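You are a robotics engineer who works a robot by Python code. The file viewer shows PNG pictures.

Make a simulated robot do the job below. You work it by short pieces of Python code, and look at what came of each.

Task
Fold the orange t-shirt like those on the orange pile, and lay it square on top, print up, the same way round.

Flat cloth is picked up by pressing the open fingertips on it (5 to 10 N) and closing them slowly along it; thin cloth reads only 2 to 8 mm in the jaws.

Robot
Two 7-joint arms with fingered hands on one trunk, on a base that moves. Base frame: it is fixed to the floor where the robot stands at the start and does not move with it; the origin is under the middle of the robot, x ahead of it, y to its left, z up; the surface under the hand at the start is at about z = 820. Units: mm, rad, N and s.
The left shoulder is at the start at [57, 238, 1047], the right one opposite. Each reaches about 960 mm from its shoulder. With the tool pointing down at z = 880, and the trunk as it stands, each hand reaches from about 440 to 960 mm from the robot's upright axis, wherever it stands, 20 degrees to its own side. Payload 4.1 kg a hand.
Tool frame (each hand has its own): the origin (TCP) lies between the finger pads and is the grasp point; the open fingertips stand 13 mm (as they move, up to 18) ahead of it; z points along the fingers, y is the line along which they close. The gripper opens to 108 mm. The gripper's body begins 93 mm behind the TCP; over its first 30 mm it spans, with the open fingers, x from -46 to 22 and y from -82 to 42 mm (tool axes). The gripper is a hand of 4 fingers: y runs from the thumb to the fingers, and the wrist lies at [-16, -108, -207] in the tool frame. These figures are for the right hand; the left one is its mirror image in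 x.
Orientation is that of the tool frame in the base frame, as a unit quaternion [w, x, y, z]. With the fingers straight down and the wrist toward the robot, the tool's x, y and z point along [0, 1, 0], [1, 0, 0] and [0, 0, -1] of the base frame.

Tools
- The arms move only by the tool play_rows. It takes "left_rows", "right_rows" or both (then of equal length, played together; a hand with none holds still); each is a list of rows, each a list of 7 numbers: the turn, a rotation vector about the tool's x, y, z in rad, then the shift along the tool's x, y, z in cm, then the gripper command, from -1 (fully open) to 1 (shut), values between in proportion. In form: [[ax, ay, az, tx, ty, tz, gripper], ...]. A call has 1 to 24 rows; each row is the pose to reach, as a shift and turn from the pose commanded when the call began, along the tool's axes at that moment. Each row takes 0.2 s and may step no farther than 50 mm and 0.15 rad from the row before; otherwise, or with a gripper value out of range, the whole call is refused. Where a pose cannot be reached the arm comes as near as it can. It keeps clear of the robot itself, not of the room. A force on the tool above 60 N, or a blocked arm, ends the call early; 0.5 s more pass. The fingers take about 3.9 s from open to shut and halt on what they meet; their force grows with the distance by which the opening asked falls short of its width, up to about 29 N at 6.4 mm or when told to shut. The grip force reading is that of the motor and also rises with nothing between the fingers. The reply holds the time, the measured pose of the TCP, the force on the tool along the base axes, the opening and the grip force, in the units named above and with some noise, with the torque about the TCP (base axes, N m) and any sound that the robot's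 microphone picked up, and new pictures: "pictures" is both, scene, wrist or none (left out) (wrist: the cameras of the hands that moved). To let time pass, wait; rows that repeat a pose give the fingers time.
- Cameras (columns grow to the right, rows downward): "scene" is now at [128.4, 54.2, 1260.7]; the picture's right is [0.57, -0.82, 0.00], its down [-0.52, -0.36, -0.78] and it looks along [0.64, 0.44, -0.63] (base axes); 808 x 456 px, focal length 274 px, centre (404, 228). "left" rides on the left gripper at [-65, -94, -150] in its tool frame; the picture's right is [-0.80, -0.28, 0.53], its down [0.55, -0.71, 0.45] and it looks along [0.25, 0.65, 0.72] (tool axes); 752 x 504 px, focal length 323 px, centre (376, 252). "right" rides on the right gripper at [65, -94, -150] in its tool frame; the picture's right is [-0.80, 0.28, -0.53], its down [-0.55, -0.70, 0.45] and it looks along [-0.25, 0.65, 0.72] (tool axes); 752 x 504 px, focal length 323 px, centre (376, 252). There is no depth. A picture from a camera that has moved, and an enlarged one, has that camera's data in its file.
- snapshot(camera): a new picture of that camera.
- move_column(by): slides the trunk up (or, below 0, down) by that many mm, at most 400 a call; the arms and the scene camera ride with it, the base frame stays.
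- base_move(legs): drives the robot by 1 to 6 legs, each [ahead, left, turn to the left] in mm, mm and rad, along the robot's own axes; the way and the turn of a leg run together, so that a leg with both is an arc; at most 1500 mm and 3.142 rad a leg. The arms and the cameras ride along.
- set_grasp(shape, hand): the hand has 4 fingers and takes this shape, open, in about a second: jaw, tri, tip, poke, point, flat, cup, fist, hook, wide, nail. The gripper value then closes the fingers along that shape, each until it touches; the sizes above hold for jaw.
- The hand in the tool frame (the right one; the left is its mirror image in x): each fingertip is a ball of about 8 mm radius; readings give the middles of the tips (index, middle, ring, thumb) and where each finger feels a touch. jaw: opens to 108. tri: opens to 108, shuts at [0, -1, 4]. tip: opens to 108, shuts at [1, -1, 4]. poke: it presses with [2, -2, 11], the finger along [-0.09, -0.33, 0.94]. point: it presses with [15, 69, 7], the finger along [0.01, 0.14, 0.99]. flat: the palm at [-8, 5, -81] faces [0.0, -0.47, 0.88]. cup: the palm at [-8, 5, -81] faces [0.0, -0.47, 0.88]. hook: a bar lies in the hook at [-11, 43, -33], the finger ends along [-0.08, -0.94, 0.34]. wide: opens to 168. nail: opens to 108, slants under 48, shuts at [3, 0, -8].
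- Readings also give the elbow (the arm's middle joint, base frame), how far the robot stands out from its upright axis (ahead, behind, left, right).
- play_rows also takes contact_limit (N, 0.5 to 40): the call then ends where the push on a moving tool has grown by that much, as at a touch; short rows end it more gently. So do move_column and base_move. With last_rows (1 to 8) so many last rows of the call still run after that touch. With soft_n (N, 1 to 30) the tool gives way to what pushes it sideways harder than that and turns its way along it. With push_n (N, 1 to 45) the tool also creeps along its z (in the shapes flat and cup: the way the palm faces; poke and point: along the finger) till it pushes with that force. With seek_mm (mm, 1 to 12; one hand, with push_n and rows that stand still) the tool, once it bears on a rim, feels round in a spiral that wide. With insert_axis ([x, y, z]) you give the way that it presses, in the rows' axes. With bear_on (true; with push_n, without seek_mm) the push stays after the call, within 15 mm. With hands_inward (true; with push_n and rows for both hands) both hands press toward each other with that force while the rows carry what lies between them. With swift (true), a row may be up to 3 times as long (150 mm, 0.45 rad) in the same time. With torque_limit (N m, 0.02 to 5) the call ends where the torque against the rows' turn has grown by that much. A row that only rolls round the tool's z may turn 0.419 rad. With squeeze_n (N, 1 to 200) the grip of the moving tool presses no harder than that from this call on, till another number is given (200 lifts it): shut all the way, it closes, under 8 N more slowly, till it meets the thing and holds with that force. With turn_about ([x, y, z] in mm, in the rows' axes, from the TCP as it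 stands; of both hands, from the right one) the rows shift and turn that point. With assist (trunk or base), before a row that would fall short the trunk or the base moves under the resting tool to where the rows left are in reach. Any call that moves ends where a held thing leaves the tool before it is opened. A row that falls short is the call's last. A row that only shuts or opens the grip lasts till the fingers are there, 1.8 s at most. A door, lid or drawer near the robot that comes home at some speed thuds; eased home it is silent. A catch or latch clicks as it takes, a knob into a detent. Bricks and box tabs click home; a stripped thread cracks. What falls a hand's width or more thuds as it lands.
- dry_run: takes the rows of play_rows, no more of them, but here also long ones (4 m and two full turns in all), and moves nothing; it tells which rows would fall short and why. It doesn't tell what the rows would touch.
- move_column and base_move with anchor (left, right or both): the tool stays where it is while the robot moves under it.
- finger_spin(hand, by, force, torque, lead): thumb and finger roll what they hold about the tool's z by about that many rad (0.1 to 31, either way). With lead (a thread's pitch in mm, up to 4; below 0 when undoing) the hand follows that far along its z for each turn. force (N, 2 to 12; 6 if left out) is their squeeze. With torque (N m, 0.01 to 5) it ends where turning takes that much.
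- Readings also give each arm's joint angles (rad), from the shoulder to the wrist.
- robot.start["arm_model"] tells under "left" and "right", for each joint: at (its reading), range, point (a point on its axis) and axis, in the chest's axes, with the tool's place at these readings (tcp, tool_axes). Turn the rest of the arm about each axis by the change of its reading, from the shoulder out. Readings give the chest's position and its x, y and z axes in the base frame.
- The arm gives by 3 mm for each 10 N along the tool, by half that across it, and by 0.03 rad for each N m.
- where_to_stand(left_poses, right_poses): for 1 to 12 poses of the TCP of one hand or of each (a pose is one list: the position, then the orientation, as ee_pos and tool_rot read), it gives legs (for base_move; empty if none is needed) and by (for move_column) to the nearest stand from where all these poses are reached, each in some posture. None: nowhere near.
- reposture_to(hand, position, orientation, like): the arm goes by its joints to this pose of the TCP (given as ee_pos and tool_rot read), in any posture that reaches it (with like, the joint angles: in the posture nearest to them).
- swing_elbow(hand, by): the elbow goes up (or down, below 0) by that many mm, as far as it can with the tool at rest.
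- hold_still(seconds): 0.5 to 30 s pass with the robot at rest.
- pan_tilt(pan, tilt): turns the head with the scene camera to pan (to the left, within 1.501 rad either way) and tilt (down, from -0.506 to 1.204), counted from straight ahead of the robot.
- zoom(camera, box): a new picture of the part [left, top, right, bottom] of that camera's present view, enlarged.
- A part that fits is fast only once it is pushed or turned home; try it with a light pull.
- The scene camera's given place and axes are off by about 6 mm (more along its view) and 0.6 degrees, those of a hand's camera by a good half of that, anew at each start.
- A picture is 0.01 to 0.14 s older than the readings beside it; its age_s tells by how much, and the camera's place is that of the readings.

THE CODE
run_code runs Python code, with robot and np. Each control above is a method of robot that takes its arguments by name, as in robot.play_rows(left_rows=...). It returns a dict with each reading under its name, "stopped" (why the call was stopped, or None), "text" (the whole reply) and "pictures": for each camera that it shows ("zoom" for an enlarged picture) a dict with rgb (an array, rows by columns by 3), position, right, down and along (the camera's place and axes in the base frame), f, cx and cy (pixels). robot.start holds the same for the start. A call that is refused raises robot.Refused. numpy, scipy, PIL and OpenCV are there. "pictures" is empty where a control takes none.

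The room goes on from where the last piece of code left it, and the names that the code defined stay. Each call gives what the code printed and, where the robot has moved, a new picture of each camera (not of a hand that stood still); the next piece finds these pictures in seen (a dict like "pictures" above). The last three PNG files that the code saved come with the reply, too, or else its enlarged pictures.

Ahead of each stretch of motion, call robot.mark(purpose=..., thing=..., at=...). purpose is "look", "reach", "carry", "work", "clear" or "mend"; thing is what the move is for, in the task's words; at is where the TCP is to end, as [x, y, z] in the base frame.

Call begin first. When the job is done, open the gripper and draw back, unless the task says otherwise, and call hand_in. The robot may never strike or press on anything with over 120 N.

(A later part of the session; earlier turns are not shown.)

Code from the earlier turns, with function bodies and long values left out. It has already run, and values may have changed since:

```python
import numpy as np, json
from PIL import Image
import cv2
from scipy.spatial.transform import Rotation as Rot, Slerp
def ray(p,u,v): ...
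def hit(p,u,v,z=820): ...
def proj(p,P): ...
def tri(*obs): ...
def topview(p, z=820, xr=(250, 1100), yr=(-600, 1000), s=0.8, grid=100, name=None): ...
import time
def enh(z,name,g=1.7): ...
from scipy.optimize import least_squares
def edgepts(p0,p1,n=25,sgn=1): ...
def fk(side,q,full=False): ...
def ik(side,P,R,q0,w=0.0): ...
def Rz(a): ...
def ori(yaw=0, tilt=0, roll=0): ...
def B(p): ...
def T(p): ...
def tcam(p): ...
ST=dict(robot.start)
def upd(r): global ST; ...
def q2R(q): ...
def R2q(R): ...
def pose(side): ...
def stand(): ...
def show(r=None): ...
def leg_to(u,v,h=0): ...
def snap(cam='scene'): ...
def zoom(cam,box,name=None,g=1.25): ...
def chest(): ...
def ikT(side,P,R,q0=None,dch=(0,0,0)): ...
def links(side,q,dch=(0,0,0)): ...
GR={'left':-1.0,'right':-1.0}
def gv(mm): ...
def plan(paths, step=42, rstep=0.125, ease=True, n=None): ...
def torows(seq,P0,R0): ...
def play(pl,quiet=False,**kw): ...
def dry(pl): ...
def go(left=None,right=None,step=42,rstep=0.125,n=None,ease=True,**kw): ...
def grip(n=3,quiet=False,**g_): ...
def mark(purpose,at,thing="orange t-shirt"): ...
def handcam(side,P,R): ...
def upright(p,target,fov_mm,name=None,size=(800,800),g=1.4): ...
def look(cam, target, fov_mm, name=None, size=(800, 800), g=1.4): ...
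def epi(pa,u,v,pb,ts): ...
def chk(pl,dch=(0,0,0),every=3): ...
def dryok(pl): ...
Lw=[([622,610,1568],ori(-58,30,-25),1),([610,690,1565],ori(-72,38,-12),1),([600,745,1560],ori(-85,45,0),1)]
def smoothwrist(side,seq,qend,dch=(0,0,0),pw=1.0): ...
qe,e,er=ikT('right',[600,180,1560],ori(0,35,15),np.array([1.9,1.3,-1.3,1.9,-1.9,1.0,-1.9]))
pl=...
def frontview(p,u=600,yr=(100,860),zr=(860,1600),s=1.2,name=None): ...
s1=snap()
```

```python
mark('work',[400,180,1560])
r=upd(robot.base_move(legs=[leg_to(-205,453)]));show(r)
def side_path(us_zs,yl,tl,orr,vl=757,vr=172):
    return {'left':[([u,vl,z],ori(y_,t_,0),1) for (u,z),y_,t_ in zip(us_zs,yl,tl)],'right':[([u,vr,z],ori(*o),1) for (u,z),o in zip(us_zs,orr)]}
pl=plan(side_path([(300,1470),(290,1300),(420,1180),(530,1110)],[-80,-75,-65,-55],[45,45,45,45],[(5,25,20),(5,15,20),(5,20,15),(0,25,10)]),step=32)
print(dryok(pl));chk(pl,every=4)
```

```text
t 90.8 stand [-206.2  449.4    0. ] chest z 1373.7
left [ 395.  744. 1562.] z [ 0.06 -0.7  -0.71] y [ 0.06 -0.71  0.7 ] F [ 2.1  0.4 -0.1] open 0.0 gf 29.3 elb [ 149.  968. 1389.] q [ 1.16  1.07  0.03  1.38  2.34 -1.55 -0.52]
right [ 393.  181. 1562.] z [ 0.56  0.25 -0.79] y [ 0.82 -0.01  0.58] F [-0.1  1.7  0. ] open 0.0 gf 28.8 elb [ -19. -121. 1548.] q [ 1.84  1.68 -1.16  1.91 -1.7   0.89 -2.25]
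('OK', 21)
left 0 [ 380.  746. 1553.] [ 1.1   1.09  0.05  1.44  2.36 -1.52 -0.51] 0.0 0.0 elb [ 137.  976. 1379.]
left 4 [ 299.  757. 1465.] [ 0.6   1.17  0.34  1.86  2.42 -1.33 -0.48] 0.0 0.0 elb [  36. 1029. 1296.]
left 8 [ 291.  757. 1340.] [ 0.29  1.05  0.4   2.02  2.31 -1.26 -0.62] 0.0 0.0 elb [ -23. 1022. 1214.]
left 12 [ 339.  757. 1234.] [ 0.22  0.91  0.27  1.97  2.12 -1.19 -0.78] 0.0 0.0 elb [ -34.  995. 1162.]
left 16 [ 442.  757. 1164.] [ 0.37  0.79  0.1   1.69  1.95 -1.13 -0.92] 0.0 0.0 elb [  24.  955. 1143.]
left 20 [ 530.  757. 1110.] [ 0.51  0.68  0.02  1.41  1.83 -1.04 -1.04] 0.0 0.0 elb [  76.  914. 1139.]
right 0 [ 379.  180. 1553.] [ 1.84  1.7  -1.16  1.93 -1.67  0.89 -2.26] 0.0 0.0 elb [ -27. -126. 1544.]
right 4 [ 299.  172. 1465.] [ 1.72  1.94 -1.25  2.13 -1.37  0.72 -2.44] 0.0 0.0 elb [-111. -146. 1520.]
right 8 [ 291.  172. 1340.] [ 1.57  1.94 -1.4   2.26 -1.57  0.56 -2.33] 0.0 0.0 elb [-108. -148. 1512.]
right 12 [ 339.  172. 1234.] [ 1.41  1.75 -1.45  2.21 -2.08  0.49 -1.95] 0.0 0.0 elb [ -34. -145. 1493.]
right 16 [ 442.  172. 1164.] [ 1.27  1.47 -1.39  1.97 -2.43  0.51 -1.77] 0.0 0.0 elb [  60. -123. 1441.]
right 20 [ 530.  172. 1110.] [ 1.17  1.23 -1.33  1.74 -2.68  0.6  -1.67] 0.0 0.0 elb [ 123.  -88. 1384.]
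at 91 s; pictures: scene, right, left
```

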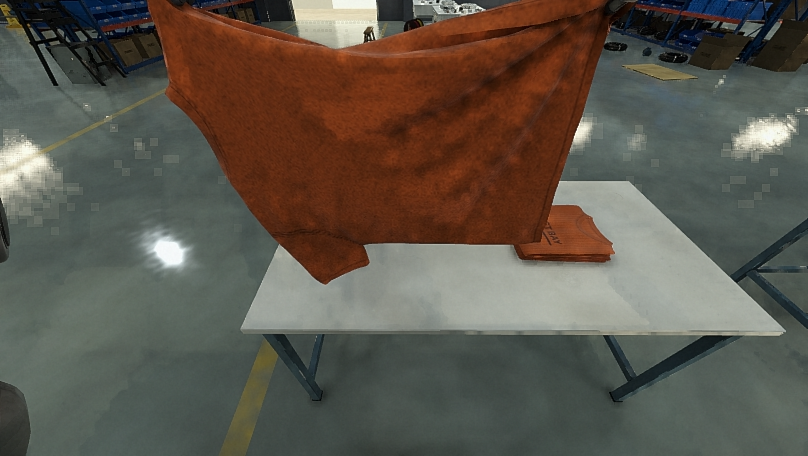

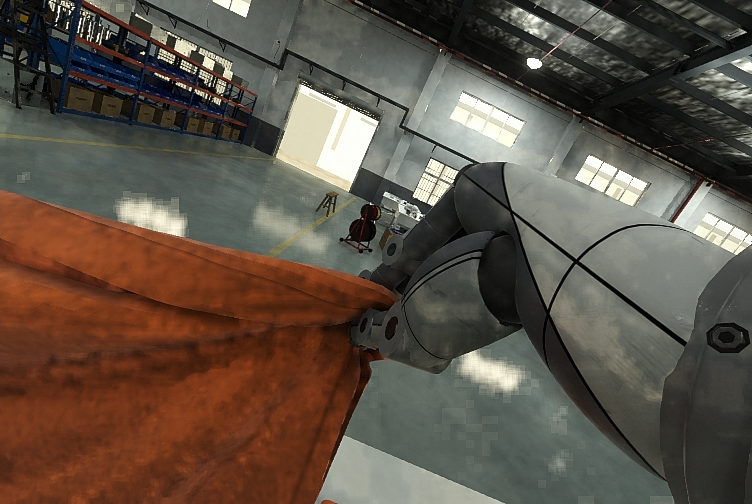

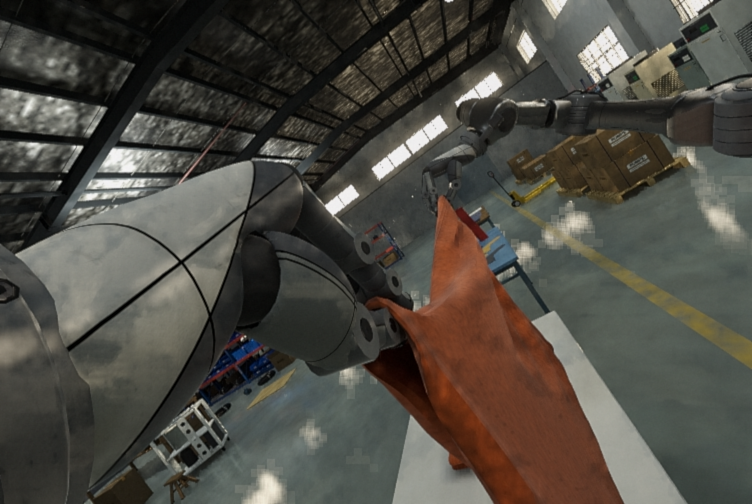

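```python
pl=plan(side_path([(285,1470),(280,1300),(410,1185),(530,1110)],[-80,-75,-65,-55],[45,45,45,45],[(5,25,20),(5,15,20),(5,20,15),(0,25,10)]),step=30)
print(dryok(pl))
mark('work',[530,172,1110])
r=play(pl)
```

```text
('OK', 23)
t 100.4 stand [-206.   449.5    0. ] chest z 1373.2
left [ 533.  756. 1109.] z [ 0.4  -0.58 -0.71] y [ 0.4  -0.58  0.71] F [ 0.3 -1.3 -0.7] open 0.0 gf 29.3 elb [  74.  920. 1140.] q [ 0.5   0.7   0.    1.43  1.84 -1.03 -1.03]
right [ 532.  172. 1108.] z [ 0.41  0.18 -0.89] y [0.91 0.   0.42] F [ 0.3  3.2 -0.8] open 0.0 gf 28.9 elb [ 120.  -88. 1389.] q [ 1.18  1.24 -1.34  1.75 -2.69  0.6  -1.64]
at 101 s; pictures: scene, right, left
```

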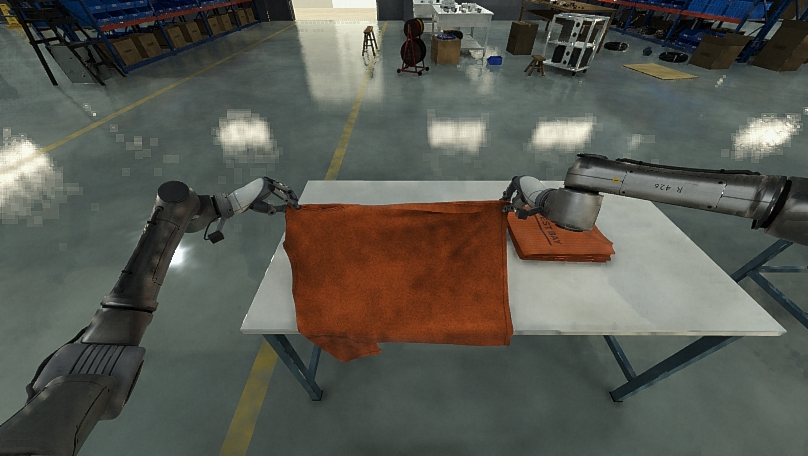

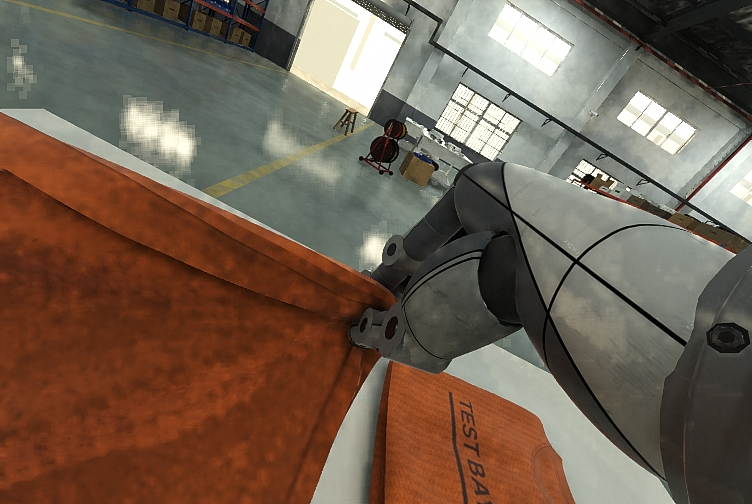

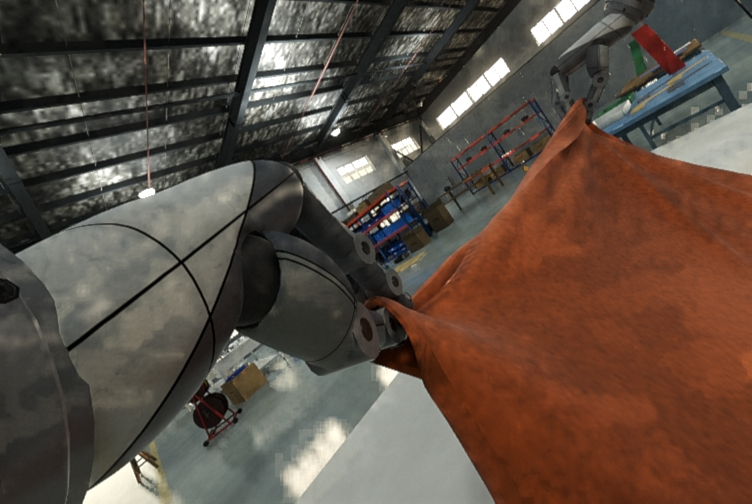

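```python
mark('work',[785,172,1040])
r=upd(robot.move_column(by=-70))
r=upd(robot.base_move(legs=[leg_to(45,450)]));show(r)
s1=snap();topview(s1,name='t1.png',xr=(250,1100),yr=(0,950),s=1.0,grid=50)
```

```text
t 105.5 stand [ 4.45e+01  4.56e+02 -2.00e-01] chest z 1302.9
left [ 782.  753. 1040.] z [ 0.4  -0.58 -0.71] y [ 0.4  -0.58  0.71] F [ 0.6  0.1 -0.2] open 0.0 gf 29.2 elb [ 323.  918. 1067.] q [ 0.5   0.7   0.01  1.44  1.83 -1.02 -1.03]
right [ 780.  169. 1039.] z [ 0.42  0.17 -0.89] y [ 0.91 -0.    0.42] F [ 0.6  2.9 -1.1] open 0.0 gf 29.1 elb [ 369.  -89. 1321.] q [ 1.19  1.25 -1.36  1.75 -2.7   0.59 -1.63]
at 106 s; pictures: scene, right, left, t1.png
```

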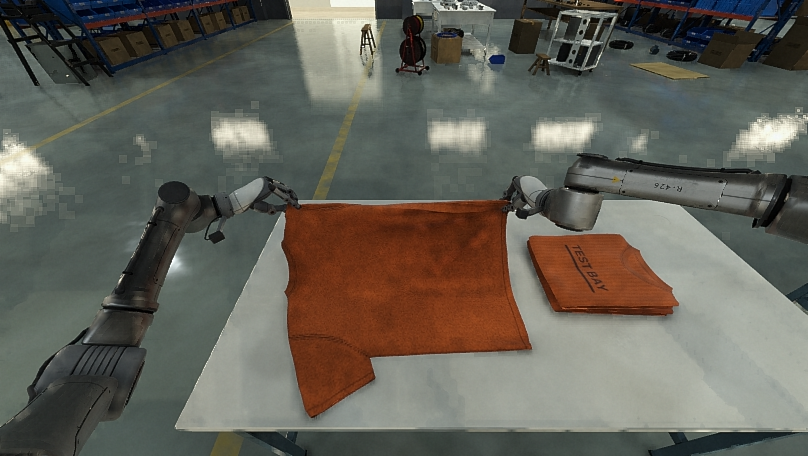

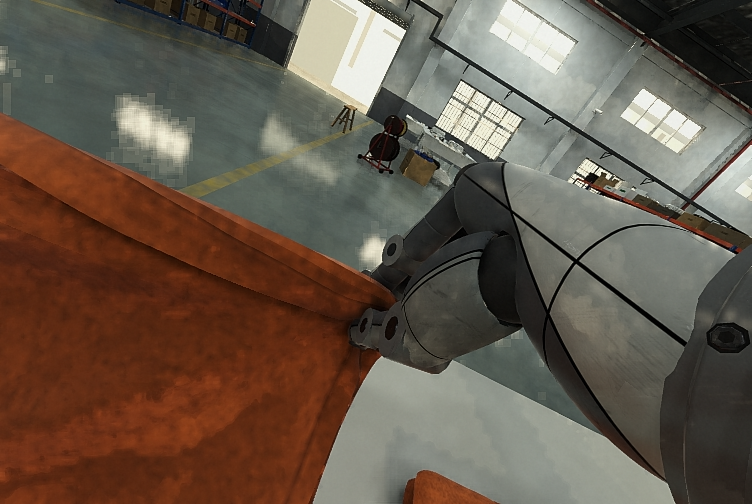

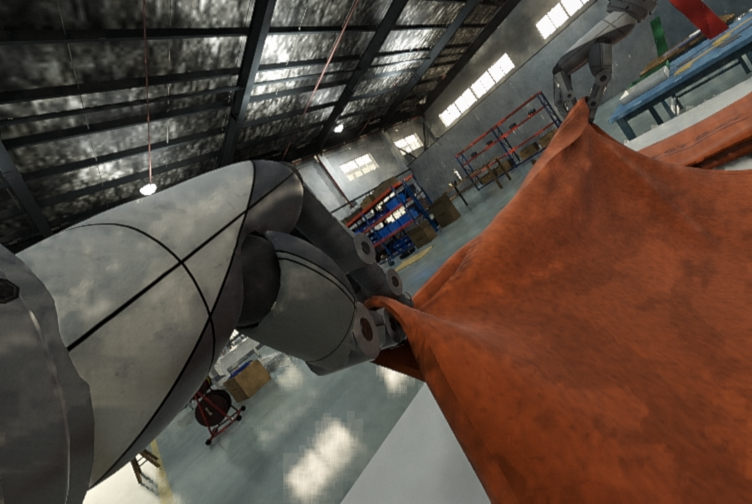

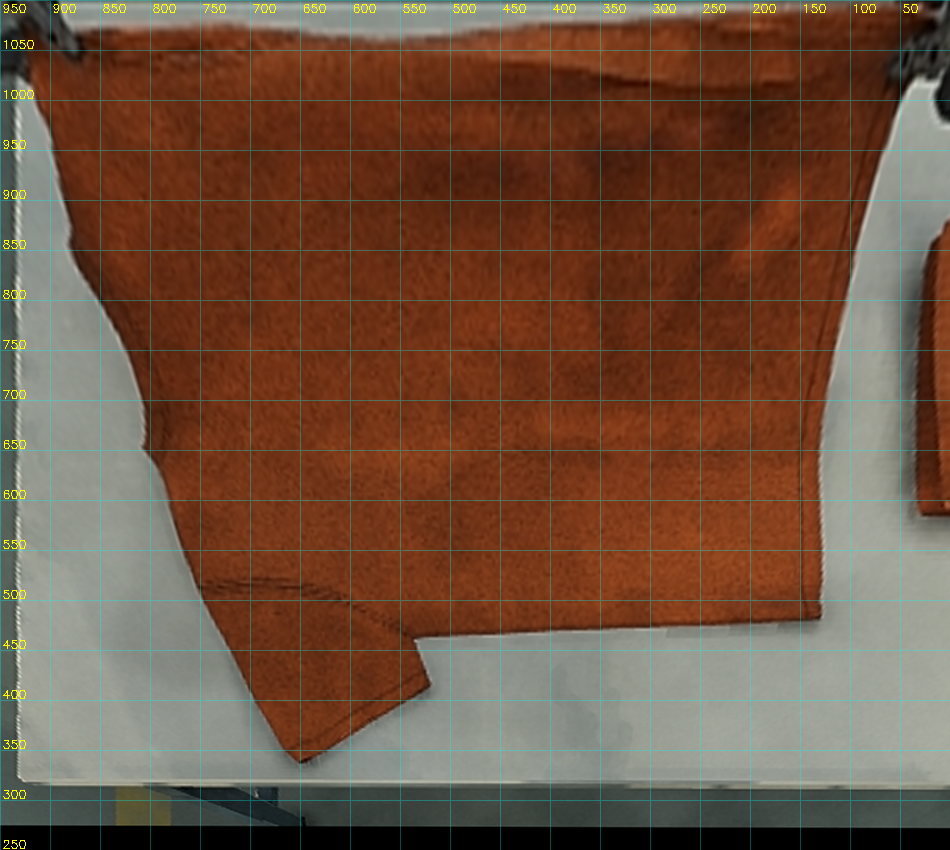

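```python
def two(l,r_): return {'left':[(p,ori(*o),1) for p,o in l],'right':[(p,ori(*o),1) for p,o in r_]}
pl=plan(two([([848,755,992],(-52,42,0))],[([838,170,990],(0,28,8))]),step=24)
print(dryok(pl))
mark('work',[785,170,846])
r=play(pl)
l1=snap('left');Image.fromarray(l1['rgb']).save('z1.png')
r=upd(robot.move_column(by=-60));show(r)
s1=snap();topview(s1,name='t1.png',xr=(250,1100),yr=(0,950),s=1.0,grid=50)
```

```text
('OK', 5)
t 109.1 stand [ 4.44e+01  4.56e+02 -2.00e-01] chest z 1302.9
left [848. 754. 992.] z [ 0.41 -0.53 -0.74] y [ 0.46 -0.59  0.67] F [-1.2 -1.8  0.5] open 0.0 gf 28.9 elb [ 382.  879. 1088.] q [ 0.67  0.61 -0.03  1.09  1.78 -1.03 -1.19]
right [838. 170. 990.] z [ 0.46  0.14 -0.88] y [0.89 0.   0.47] F [-0.7  2.3 -0.7] open 0.0 gf 28.8 elb [ 402.  -56. 1273.] q [ 1.12  1.08 -1.32  1.52 -2.85  0.53 -1.61]
t 111.1 stand [ 4.44e+01  4.56e+02 -2.00e-01] chest z 1242.1
left [848. 755. 932.] z [ 0.42 -0.52 -0.74] y [ 0.46 -0.59  0.67] F [1.7 0.7 2.5] open 0.0 gf 29.4 elb [ 381.  881. 1028.] q [ 0.67  0.62 -0.04  1.09  1.78 -1.03 -1.18]
right [838. 171. 930.] z [ 0.46  0.14 -0.88] y [ 0.88 -0.    0.47] F [1.  2.1 0. ] open 0.0 gf 29.0 elb [ 401.  -57. 1210.] q [ 1.11  1.08 -1.3   1.52 -2.84  0.54 -1.63]
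at 112 s; pictures: scene, right, left, z1.png, t1.png
```

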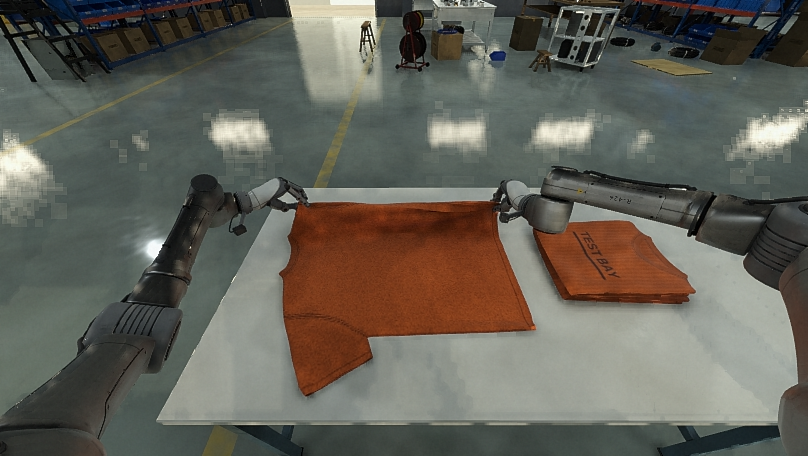

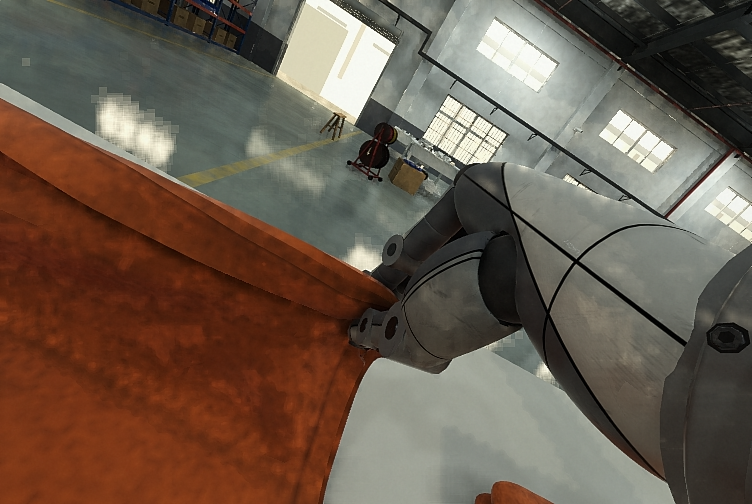

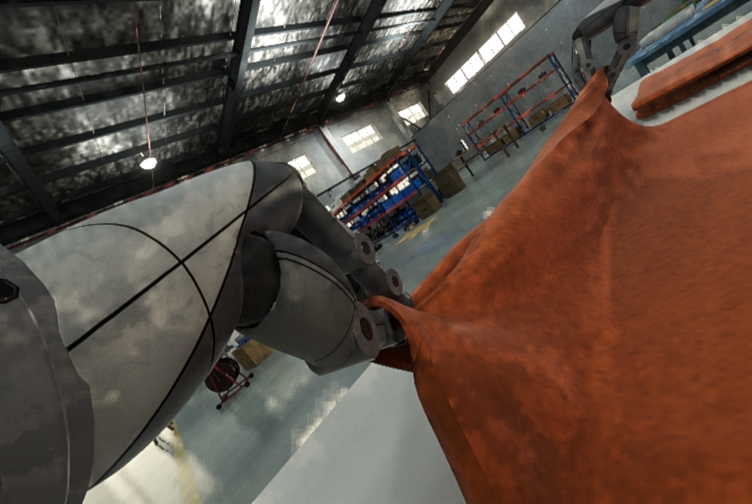

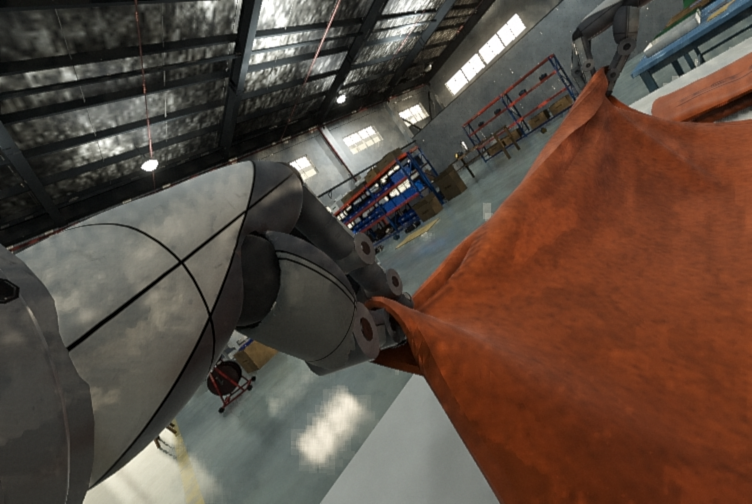

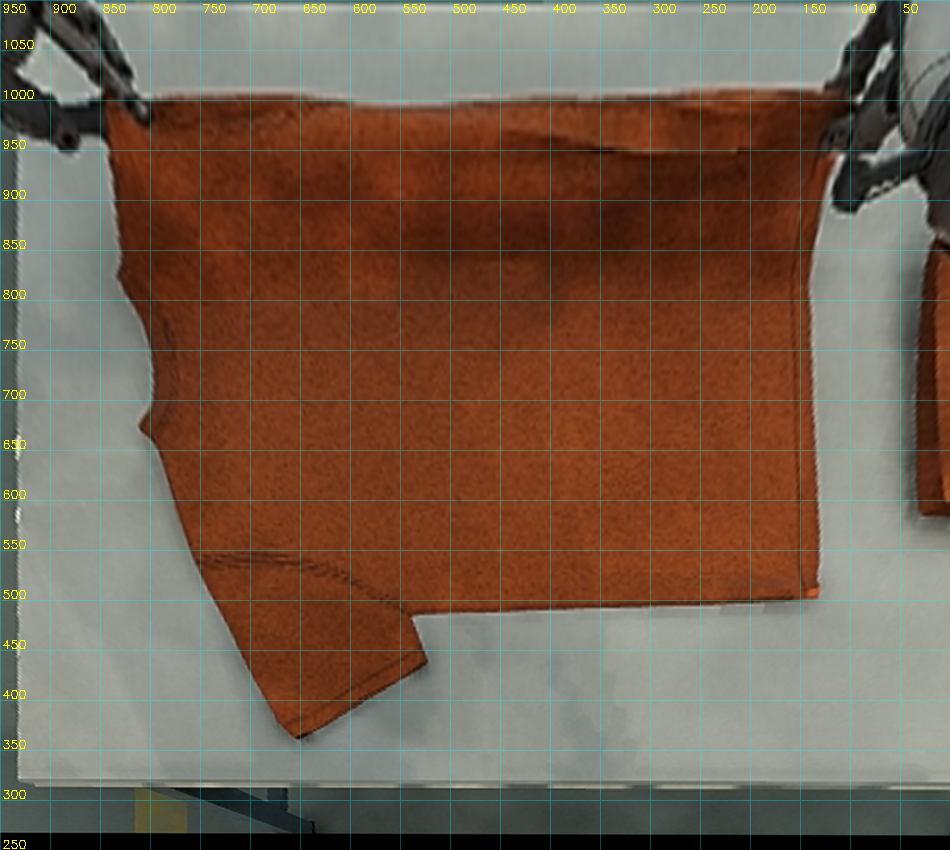

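```python
pl=plan(two([([880,756,888],(-50,36,0)),([862,756,868],(-50,32,0)),([830,756,848],(-50,28,0))],[([870,170,888],(0,22,8)),([848,170,870],(0,25,8)),([812,170,848],(0,28,8))]),step=16)
print(dryok(pl));chk(pl,every=3)
```

```text
('OK', 10)
left 0 [854. 755. 928.] [ 0.71  0.6  -0.04  1.01  1.78 -1.04 -1.23] 0.0 0.0 elb [ 394.  872. 1036.]
left 3 [880. 756. 894.] [ 0.84  0.56 -0.07  0.74  1.74 -1.05 -1.34] 0.0 0.0 elb [ 431.  846. 1065.]
left 6 [856. 756. 863.] [ 0.75  0.58 -0.15  0.91  1.66 -1.   -1.2 ] 0.0 0.0 elb [ 406.  858. 1039.]
left 9 [830. 756. 848.] [ 0.66  0.6  -0.19  1.07  1.6  -0.97 -1.08] 0.0 0.0 elb [ 379.  873. 1020.]
right 0 [844. 170. 926.] [ 1.13  1.05 -1.32  1.47 -2.81  0.51 -1.66] 0.0 0.0 elb [ 411.  -50. 1207.]
right 3 [870. 170. 893.] [ 1.21  0.95 -1.47  1.24 -2.63  0.38 -1.74] 0.0 0.0 elb [ 441.  -16. 1210.]
right 6 [841. 170. 865.] [ 0.95  0.96 -1.15  1.36 -2.81  0.47 -1.82] 0.0 0.0 elb [ 402.  -42. 1145.]
right 9 [812. 170. 848.] [ 0.62  0.87 -0.69  1.44 -2.81  0.5  -2.19] 0.0 0.0 elb [ 343.  -45. 1055.]
at 112 s; pictures: scene
```

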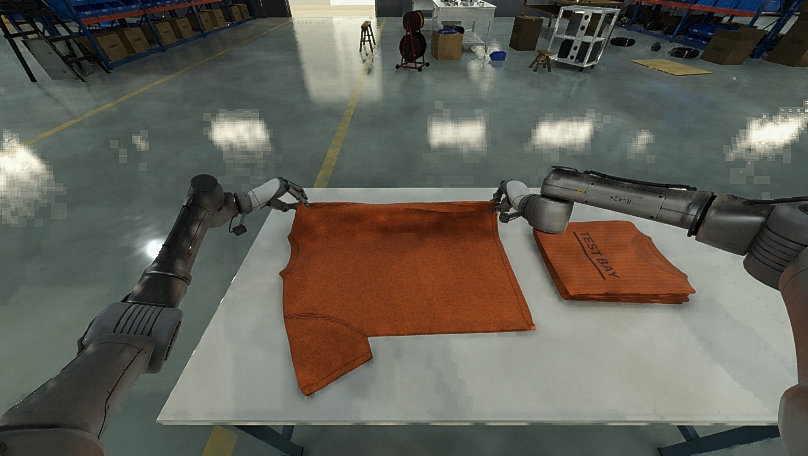

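```python
mark('work',[812,170,848])
r=play(pl)
def top(name='t1.png',xr=(300,1050),yr=(60,900),z=824,s=1.2,grid=50,cam='scene',g=1.35):
    # sharp top view from enlarged tiles
    p=snap(cam);H=int((xr[1]-xr[0])*s);W=int((yr[1]-yr[0])*s)
    X=xr[1]-np.arange(H)[:,None]/s+np.zeros((1,W));Y=yr[1]-np.arange(W)[None,:]/s+np.zeros((H,1))
    Pw=np.stack([X,Y,np.full_like(X,z)],-1);uv=proj(p,Pw).astype(np.float32);Hh,Ww=p['rgb'].shape[:2]
    im=cv2.remap(p['rgb'],uv[...,0],uv[...,1],cv2.INTER_CUBIC)
    x0,y0=np.maximum(uv.reshape(-1,2).min(0),0);x1,y1=np.minimum(uv.reshape(-1,2).max(0),[Ww,Hh])
    zz=zoom(cam,[x0,y0,min(Ww,x1+1),min(Hh,y1+1)]);w=proj(zz,Pw).astype(np.float32);h_,w_=zz['rgb'].shape[:2]
    m=(w[...,0]>1)&(w[...,0]<w_-2)&(w[...,1]>1)&(w[...,1]<h_-2)
    im[m]=cv2.remap(zz['rgb'],w[...,0],w[...,1],cv2.INTER_CUBIC)[m]
    raw=im.copy()
    im=np.ascontiguousarray((np.clip(im/255*g,0,1)**0.85*255).astype(np.uint8));ov=im.copy()
    for x in range(int(np.ceil(xr[0]/grid))*grid,int(xr[1])+1,grid):
        r_=int((xr[1]-x)*s);cv2.line(ov,(0,r_),(W,r_),(0,160,255),1)
        for o in(im,ov):cv2.putText(o,str(x),(2,r_-2),0,0.4,(0,0,160),1)
    for y in range(int(np.ceil(yr[0]/grid))*grid,int(yr[1])+1,grid):
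        c=int((yr[1]-y)*s);cv2.line(ov,(c,0),(c,H),(0,160,255),1)
        for o in(im,ov):cv2.putText(o,str(y),(c+2,12),0,0.4,(0,0,160),1)
    Image.fromarray(cv2.addWeighted(im,0.7,ov,0.3,0)).save(name)
    return dict(rgb=raw,xr=xr,yr=yr,s=s,z=z,cam=zz)
tv=top()
```

```text
t 114.2 stand [ 4.44e+01  4.56e+02 -2.00e-01] chest z 1242.8
left [830. 755. 848.] z [ 0.3  -0.36 -0.88] y [ 0.57 -0.68  0.47] F [ 0.6 -0.3  1.5] open 0.0 gf 28.6 elb [ 374.  875. 1017.] q [ 0.64  0.6  -0.18  1.1   1.58 -0.97 -1.06]
right [813. 170. 847.] z [ 0.46  0.14 -0.87] y [0.88 0.   0.47] F [ 1.6  3.3 -0.1] open 0.0 gf 29.0 elb [ 348.  -49. 1075.] q [ 0.67  0.91 -0.78  1.46 -2.87  0.5  -2.06]
at 115 s; pictures: scene, right, left, t1.png
```

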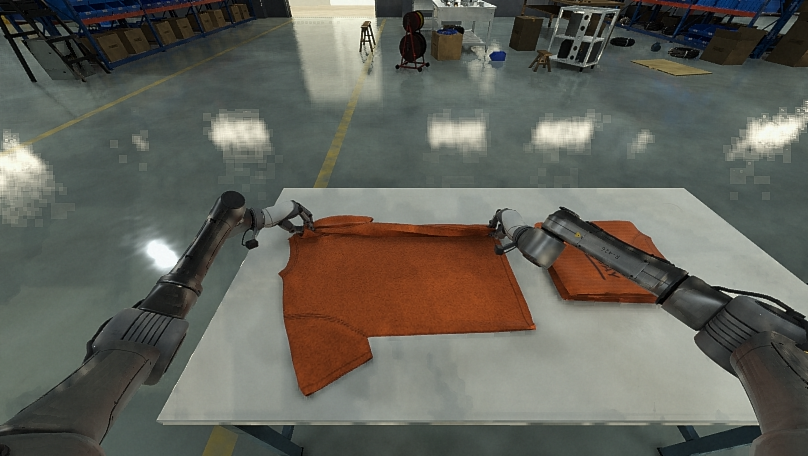

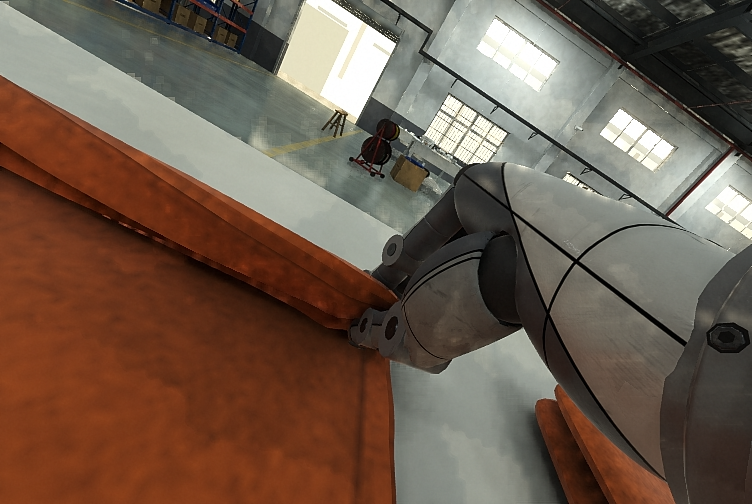

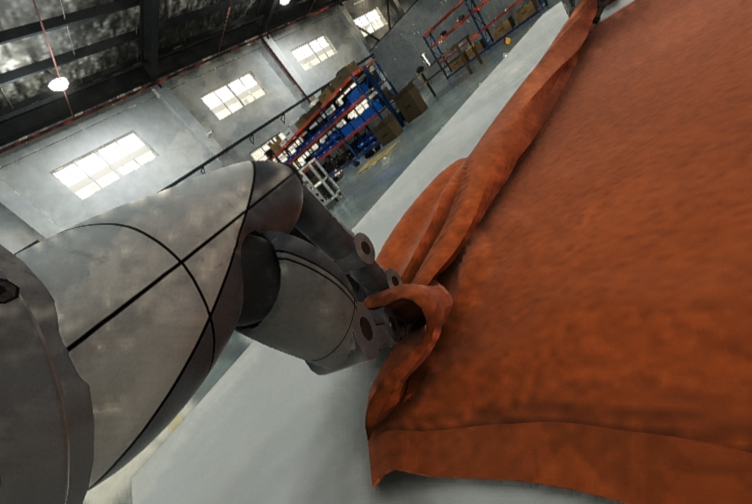

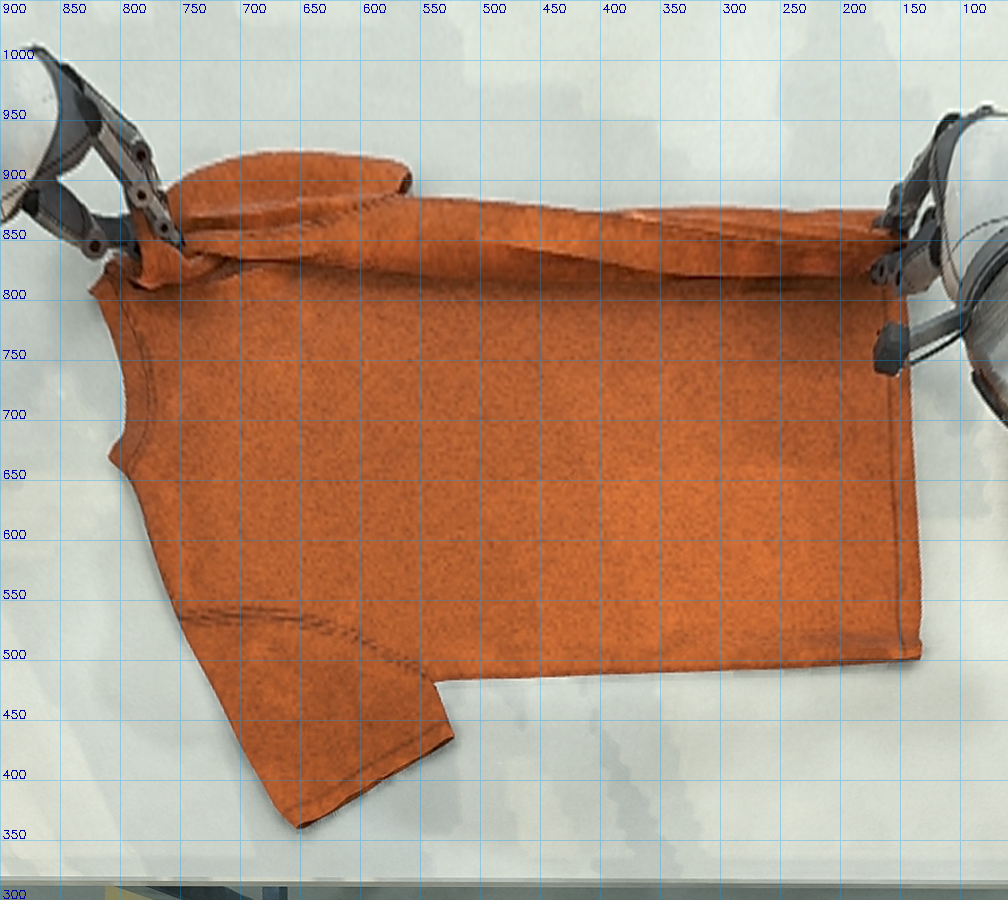

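```python
mark('clear',[850,720,930])
r=grip(left=gv(30),n=1,quiet=True)
pl=plan({'left':[([822,768,885],ori(-48,22,0),gv(38)),([855,700,935],ori(-25,12,0),gv(55)),([880,625,915],ori(0,5,0),gv(65))]},step=30)
print(dryok(pl))
r=play(pl)
tv=top(xr=(650,1000),yr=(450,880),s=2.2)
L1=look('left',[890,630,830],260,'z1.png',size=(1000,800),g=1.6)
```

```text
('OK', 10)
t 120.8 stand [ 4.44e+01  4.56e+02 -2.00e-01] chest z 1242.8
left [880. 625. 914.] z [ 0.09  0.   -1.  ] y [ 1.   -0.01  0.09] F [-0.7 -0.1  0.6] open 62.7 gf 0.1 elb [ 440.  754. 1030.] q [ 0.86  0.33 -0.5   1.23  0.29 -1.21  0.61]
right [813. 169. 847.] z [ 0.47  0.14 -0.87] y [0.88 0.   0.47] F [1.7 1.4 0.3] open 0.0 gf 28.4 elb [ 346.  -50. 1076.] q [ 0.67  0.91 -0.78  1.46 -2.87  0.5  -2.06]
at 121 s; pictures: scene, left, t1.png, z1.png
```

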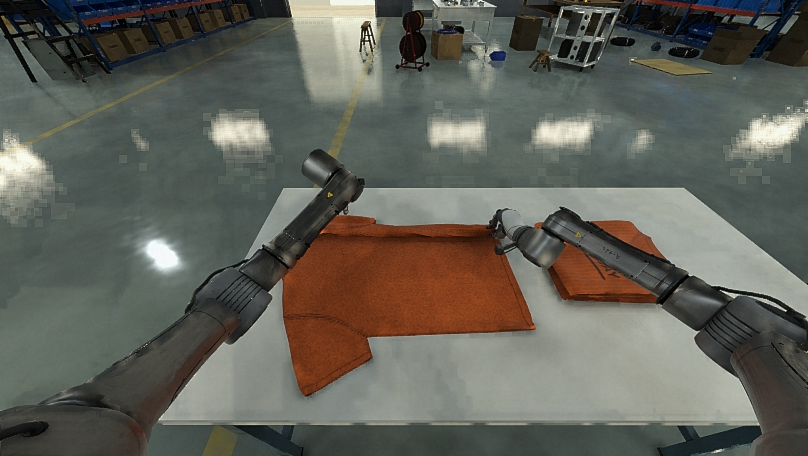

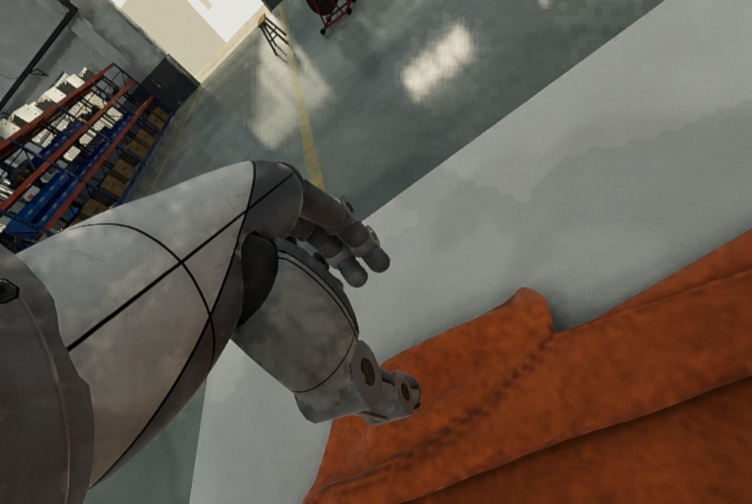

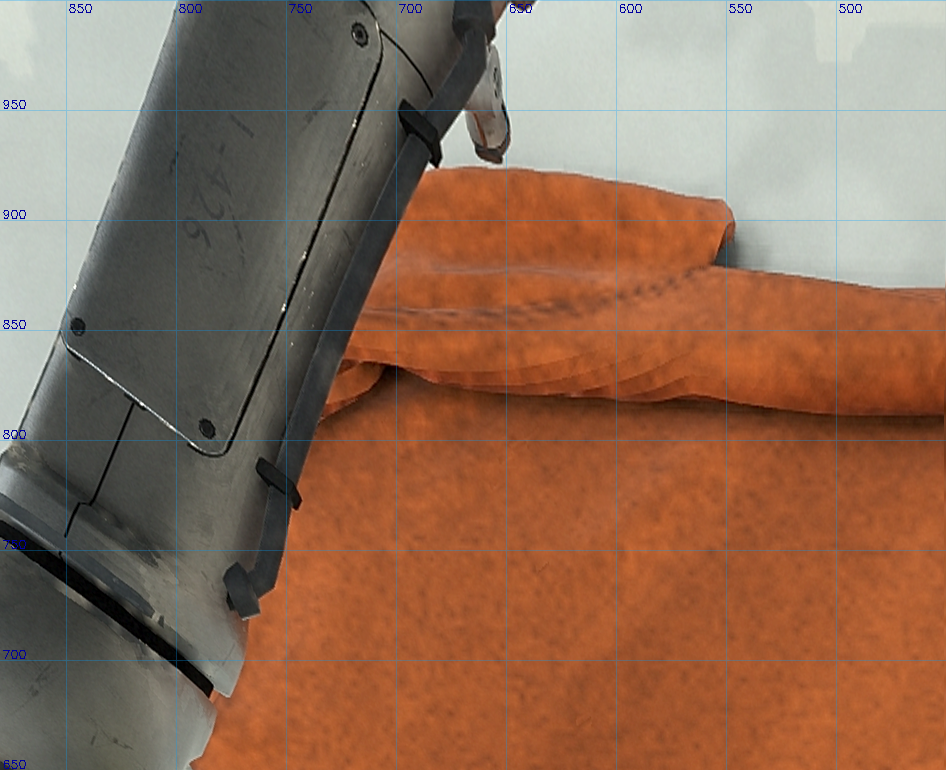

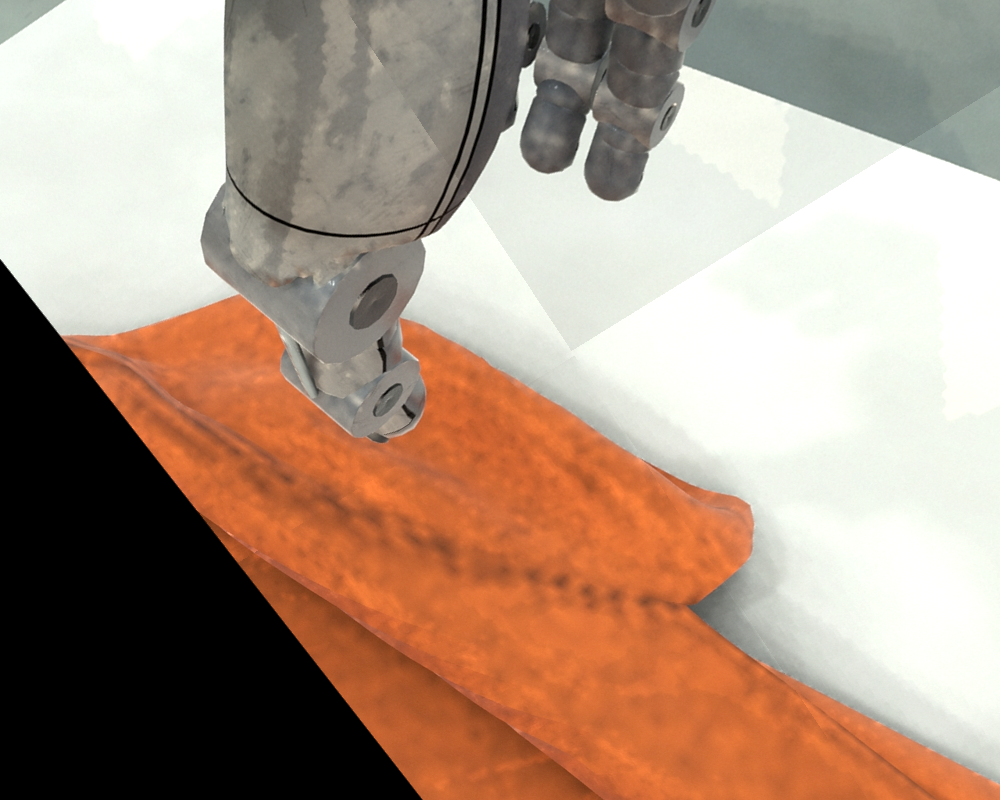

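```python
pl=plan({'left':[([908,605,870],ori(0,0,0),gv(52)),([912,600,838],ori(0,0,0),gv(52))]},step=22)
print(dryok(pl))
mark('reach',[912,600,832])
r=play(pl)
def press(n=4,N=6,**sides):
    return play({s:[(*pose(s),GR[s])]*n for s in sides},push_n=N)
r=press(left=1)
L1=look('left',[912,600,830],160,'z1.png',size=(800,600),g=1.6)
```

```text
('OK', 6)
t 123.2 stand [ 4.44e+01  4.56e+02 -2.00e-01] chest z 1242.8
left [912. 599. 839.] z [ 0. -0. -1.] y [1.   0.01 0.  ] F [ 0.3  0.9 -0.6] open 51.9 gf 0.0 elb [ 466.  690. 1060.] q [ 1.    0.2  -0.56  0.75  0.34 -0.98  0.58]
right [813. 169. 847.] z [ 0.47  0.14 -0.87] y [0.88 0.   0.47] F [1.7 1.6 0.3] open 0.0 gf 29.3 elb [ 346.  -50. 1076.] q [ 0.67  0.91 -0.78  1.46 -2.87  0.5  -2.06]
t 124.5 stand [ 4.44e+01  4.56e+02 -2.00e-01] chest z 1242.8
left [913. 599. 834.] z [-0. -0. -1.] y [ 1.    0.01 -0.  ] F [-0.  -0.3  5.8] open 52.4 gf 0.0 elb [ 468.  687. 1063.] q [ 1.    0.19 -0.56  0.72  0.35 -0.96  0.57]
right [813. 169. 847.] z [ 0.47  0.14 -0.87] y [0.88 0.   0.47] F [1.8 1.7 0.3] open 0.0 gf 29.4 elb [ 347.  -50. 1075.] q [ 0.67  0.91 -0.78  1.46 -2.87  0.5  -2.06]
at 124 s; pictures: scene, left, z1.png
```

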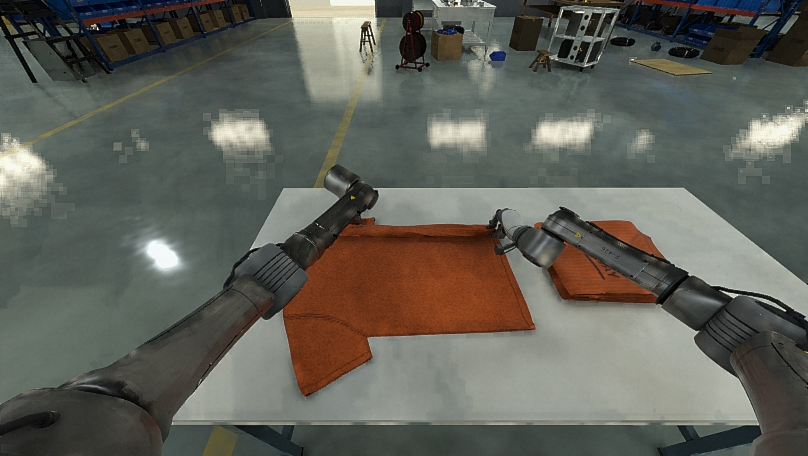

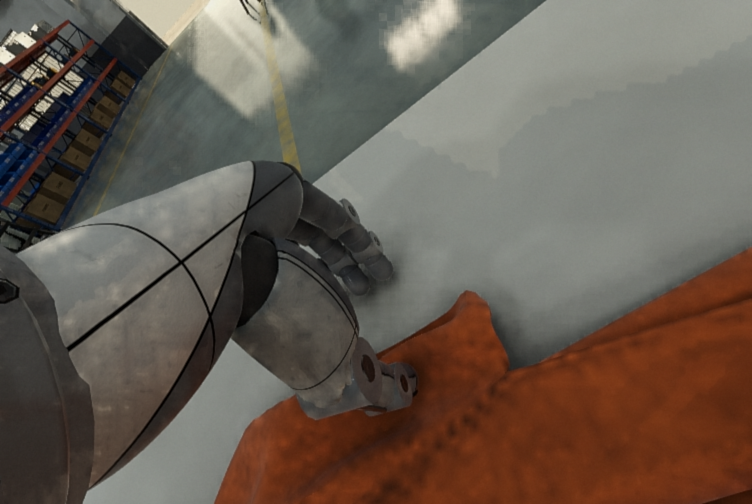

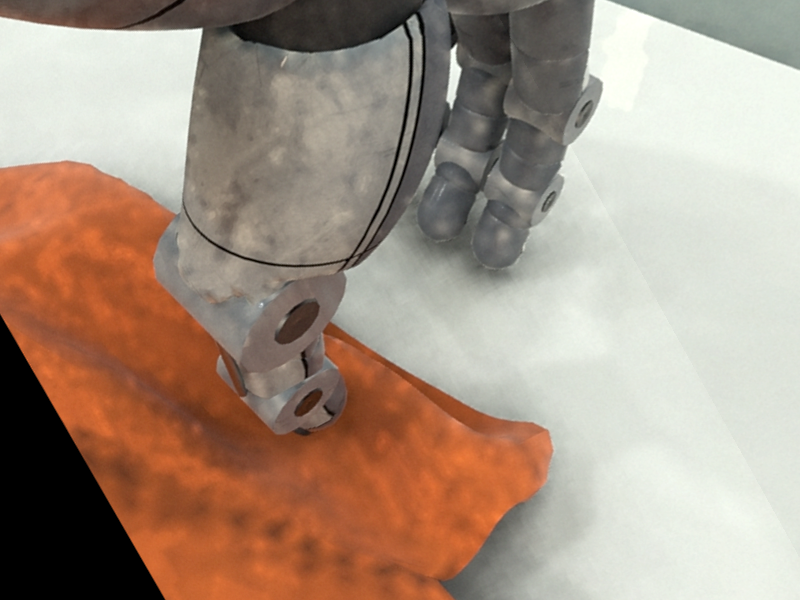

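```python
def pinch(N=6,**sh):
    # sh: side -> shift along tool y while closing (mm)
    n=max(int(np.ceil((1-GR[s])*54/5.3)) for s in sh);pl={}
    for s,d in sh.items():
        P,R=pose(s);pl[s]=[(P+R[:,1]*d*min(1,(i+1)/n),R,GR[s]+(1-GR[s])*min(1,(i+1)/n)) for i in range(n+3)]
    return play(pl,push_n=N)
mark('reach',[890,600,833])
r=pinch(left=-22)
L1=look('left',[892,600,830],160,'z1.png',size=(800,600),g=1.6)
```

```text
t 127.6 stand [ 4.43e+01  4.56e+02 -2.00e-01] chest z 1242.8
left [889. 599. 835.] z [ 0. -0. -1.] y [1.   0.01 0.  ] F [-0.  -1.5  6.3] open 0.0 gf 28.6 elb [ 450.  708. 1035.] q [ 0.91  0.22 -0.54  0.92  0.3  -1.05  0.61]
right [812. 169. 847.] z [ 0.47  0.14 -0.87] y [0.88 0.   0.47] F [1.8 1.3 0.4] open 0.0 gf 28.9 elb [ 348.  -49. 1075.] q [ 0.67  0.91 -0.78  1.46 -2.87  0.5  -2.06]
at 128 s; pictures: scene, left, z1.png
```

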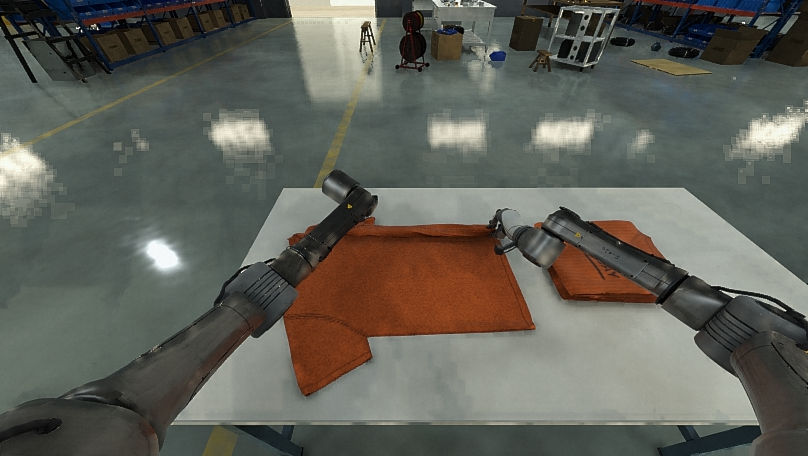

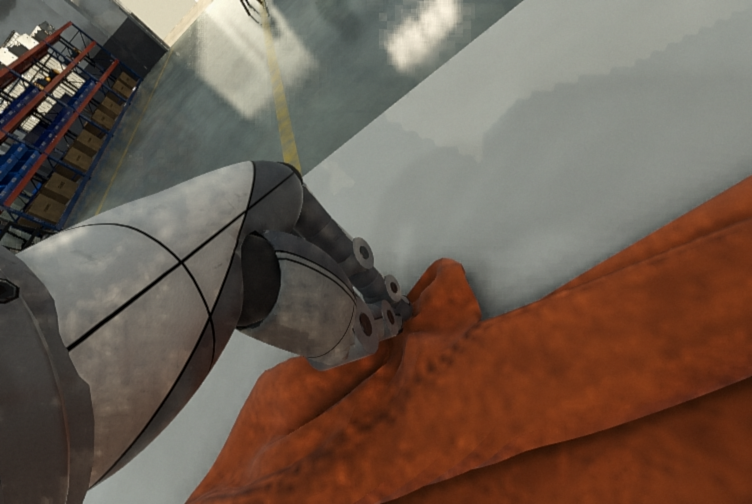

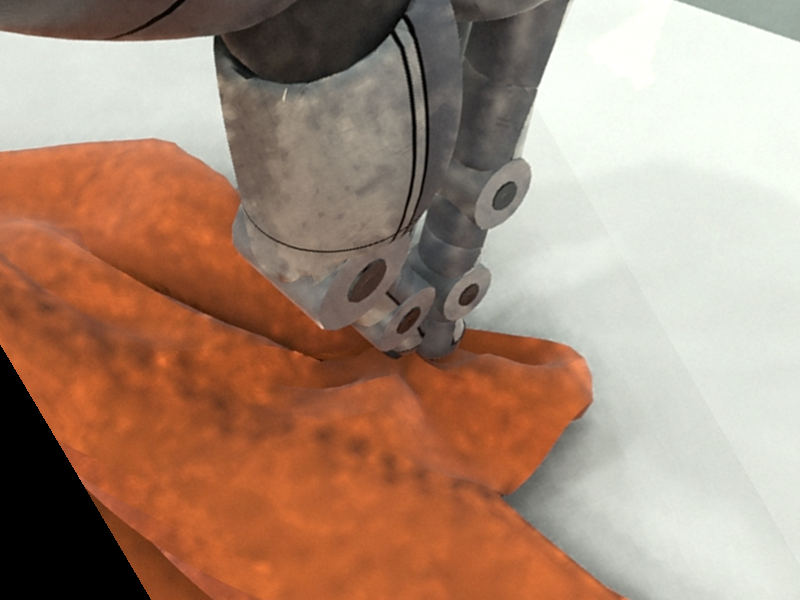

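```python
mark('work',[760,600,850])
r=go(left=[([886,599,875],ori(0,3,0),1)],step=14)
L1=look('left',[886,600,850],220,'z1.png',size=(800,600),g=1.6)
```

```text
t 129.5 stand [ 4.44e+01  4.56e+02 -2.00e-01] chest z 1242.8
left [886. 600. 872.] z [ 0.04  0.   -1.  ] y [1.   0.   0.04] F [-1.4 -0.2 -1.9] open 0.0 gf 28.8 elb [ 444.  723. 1030.] q [ 0.88  0.26 -0.52  1.07  0.26 -1.14  0.62]
right [813. 169. 847.] z [ 0.47  0.14 -0.87] y [0.88 0.   0.47] F [0.6 1.1 1.7] open 0.0 gf 29.3 elb [ 347.  -50. 1076.] q [ 0.67  0.91 -0.78  1.46 -2.87  0.5  -2.06]
at 130 s; pictures: scene, left, z1.png
```

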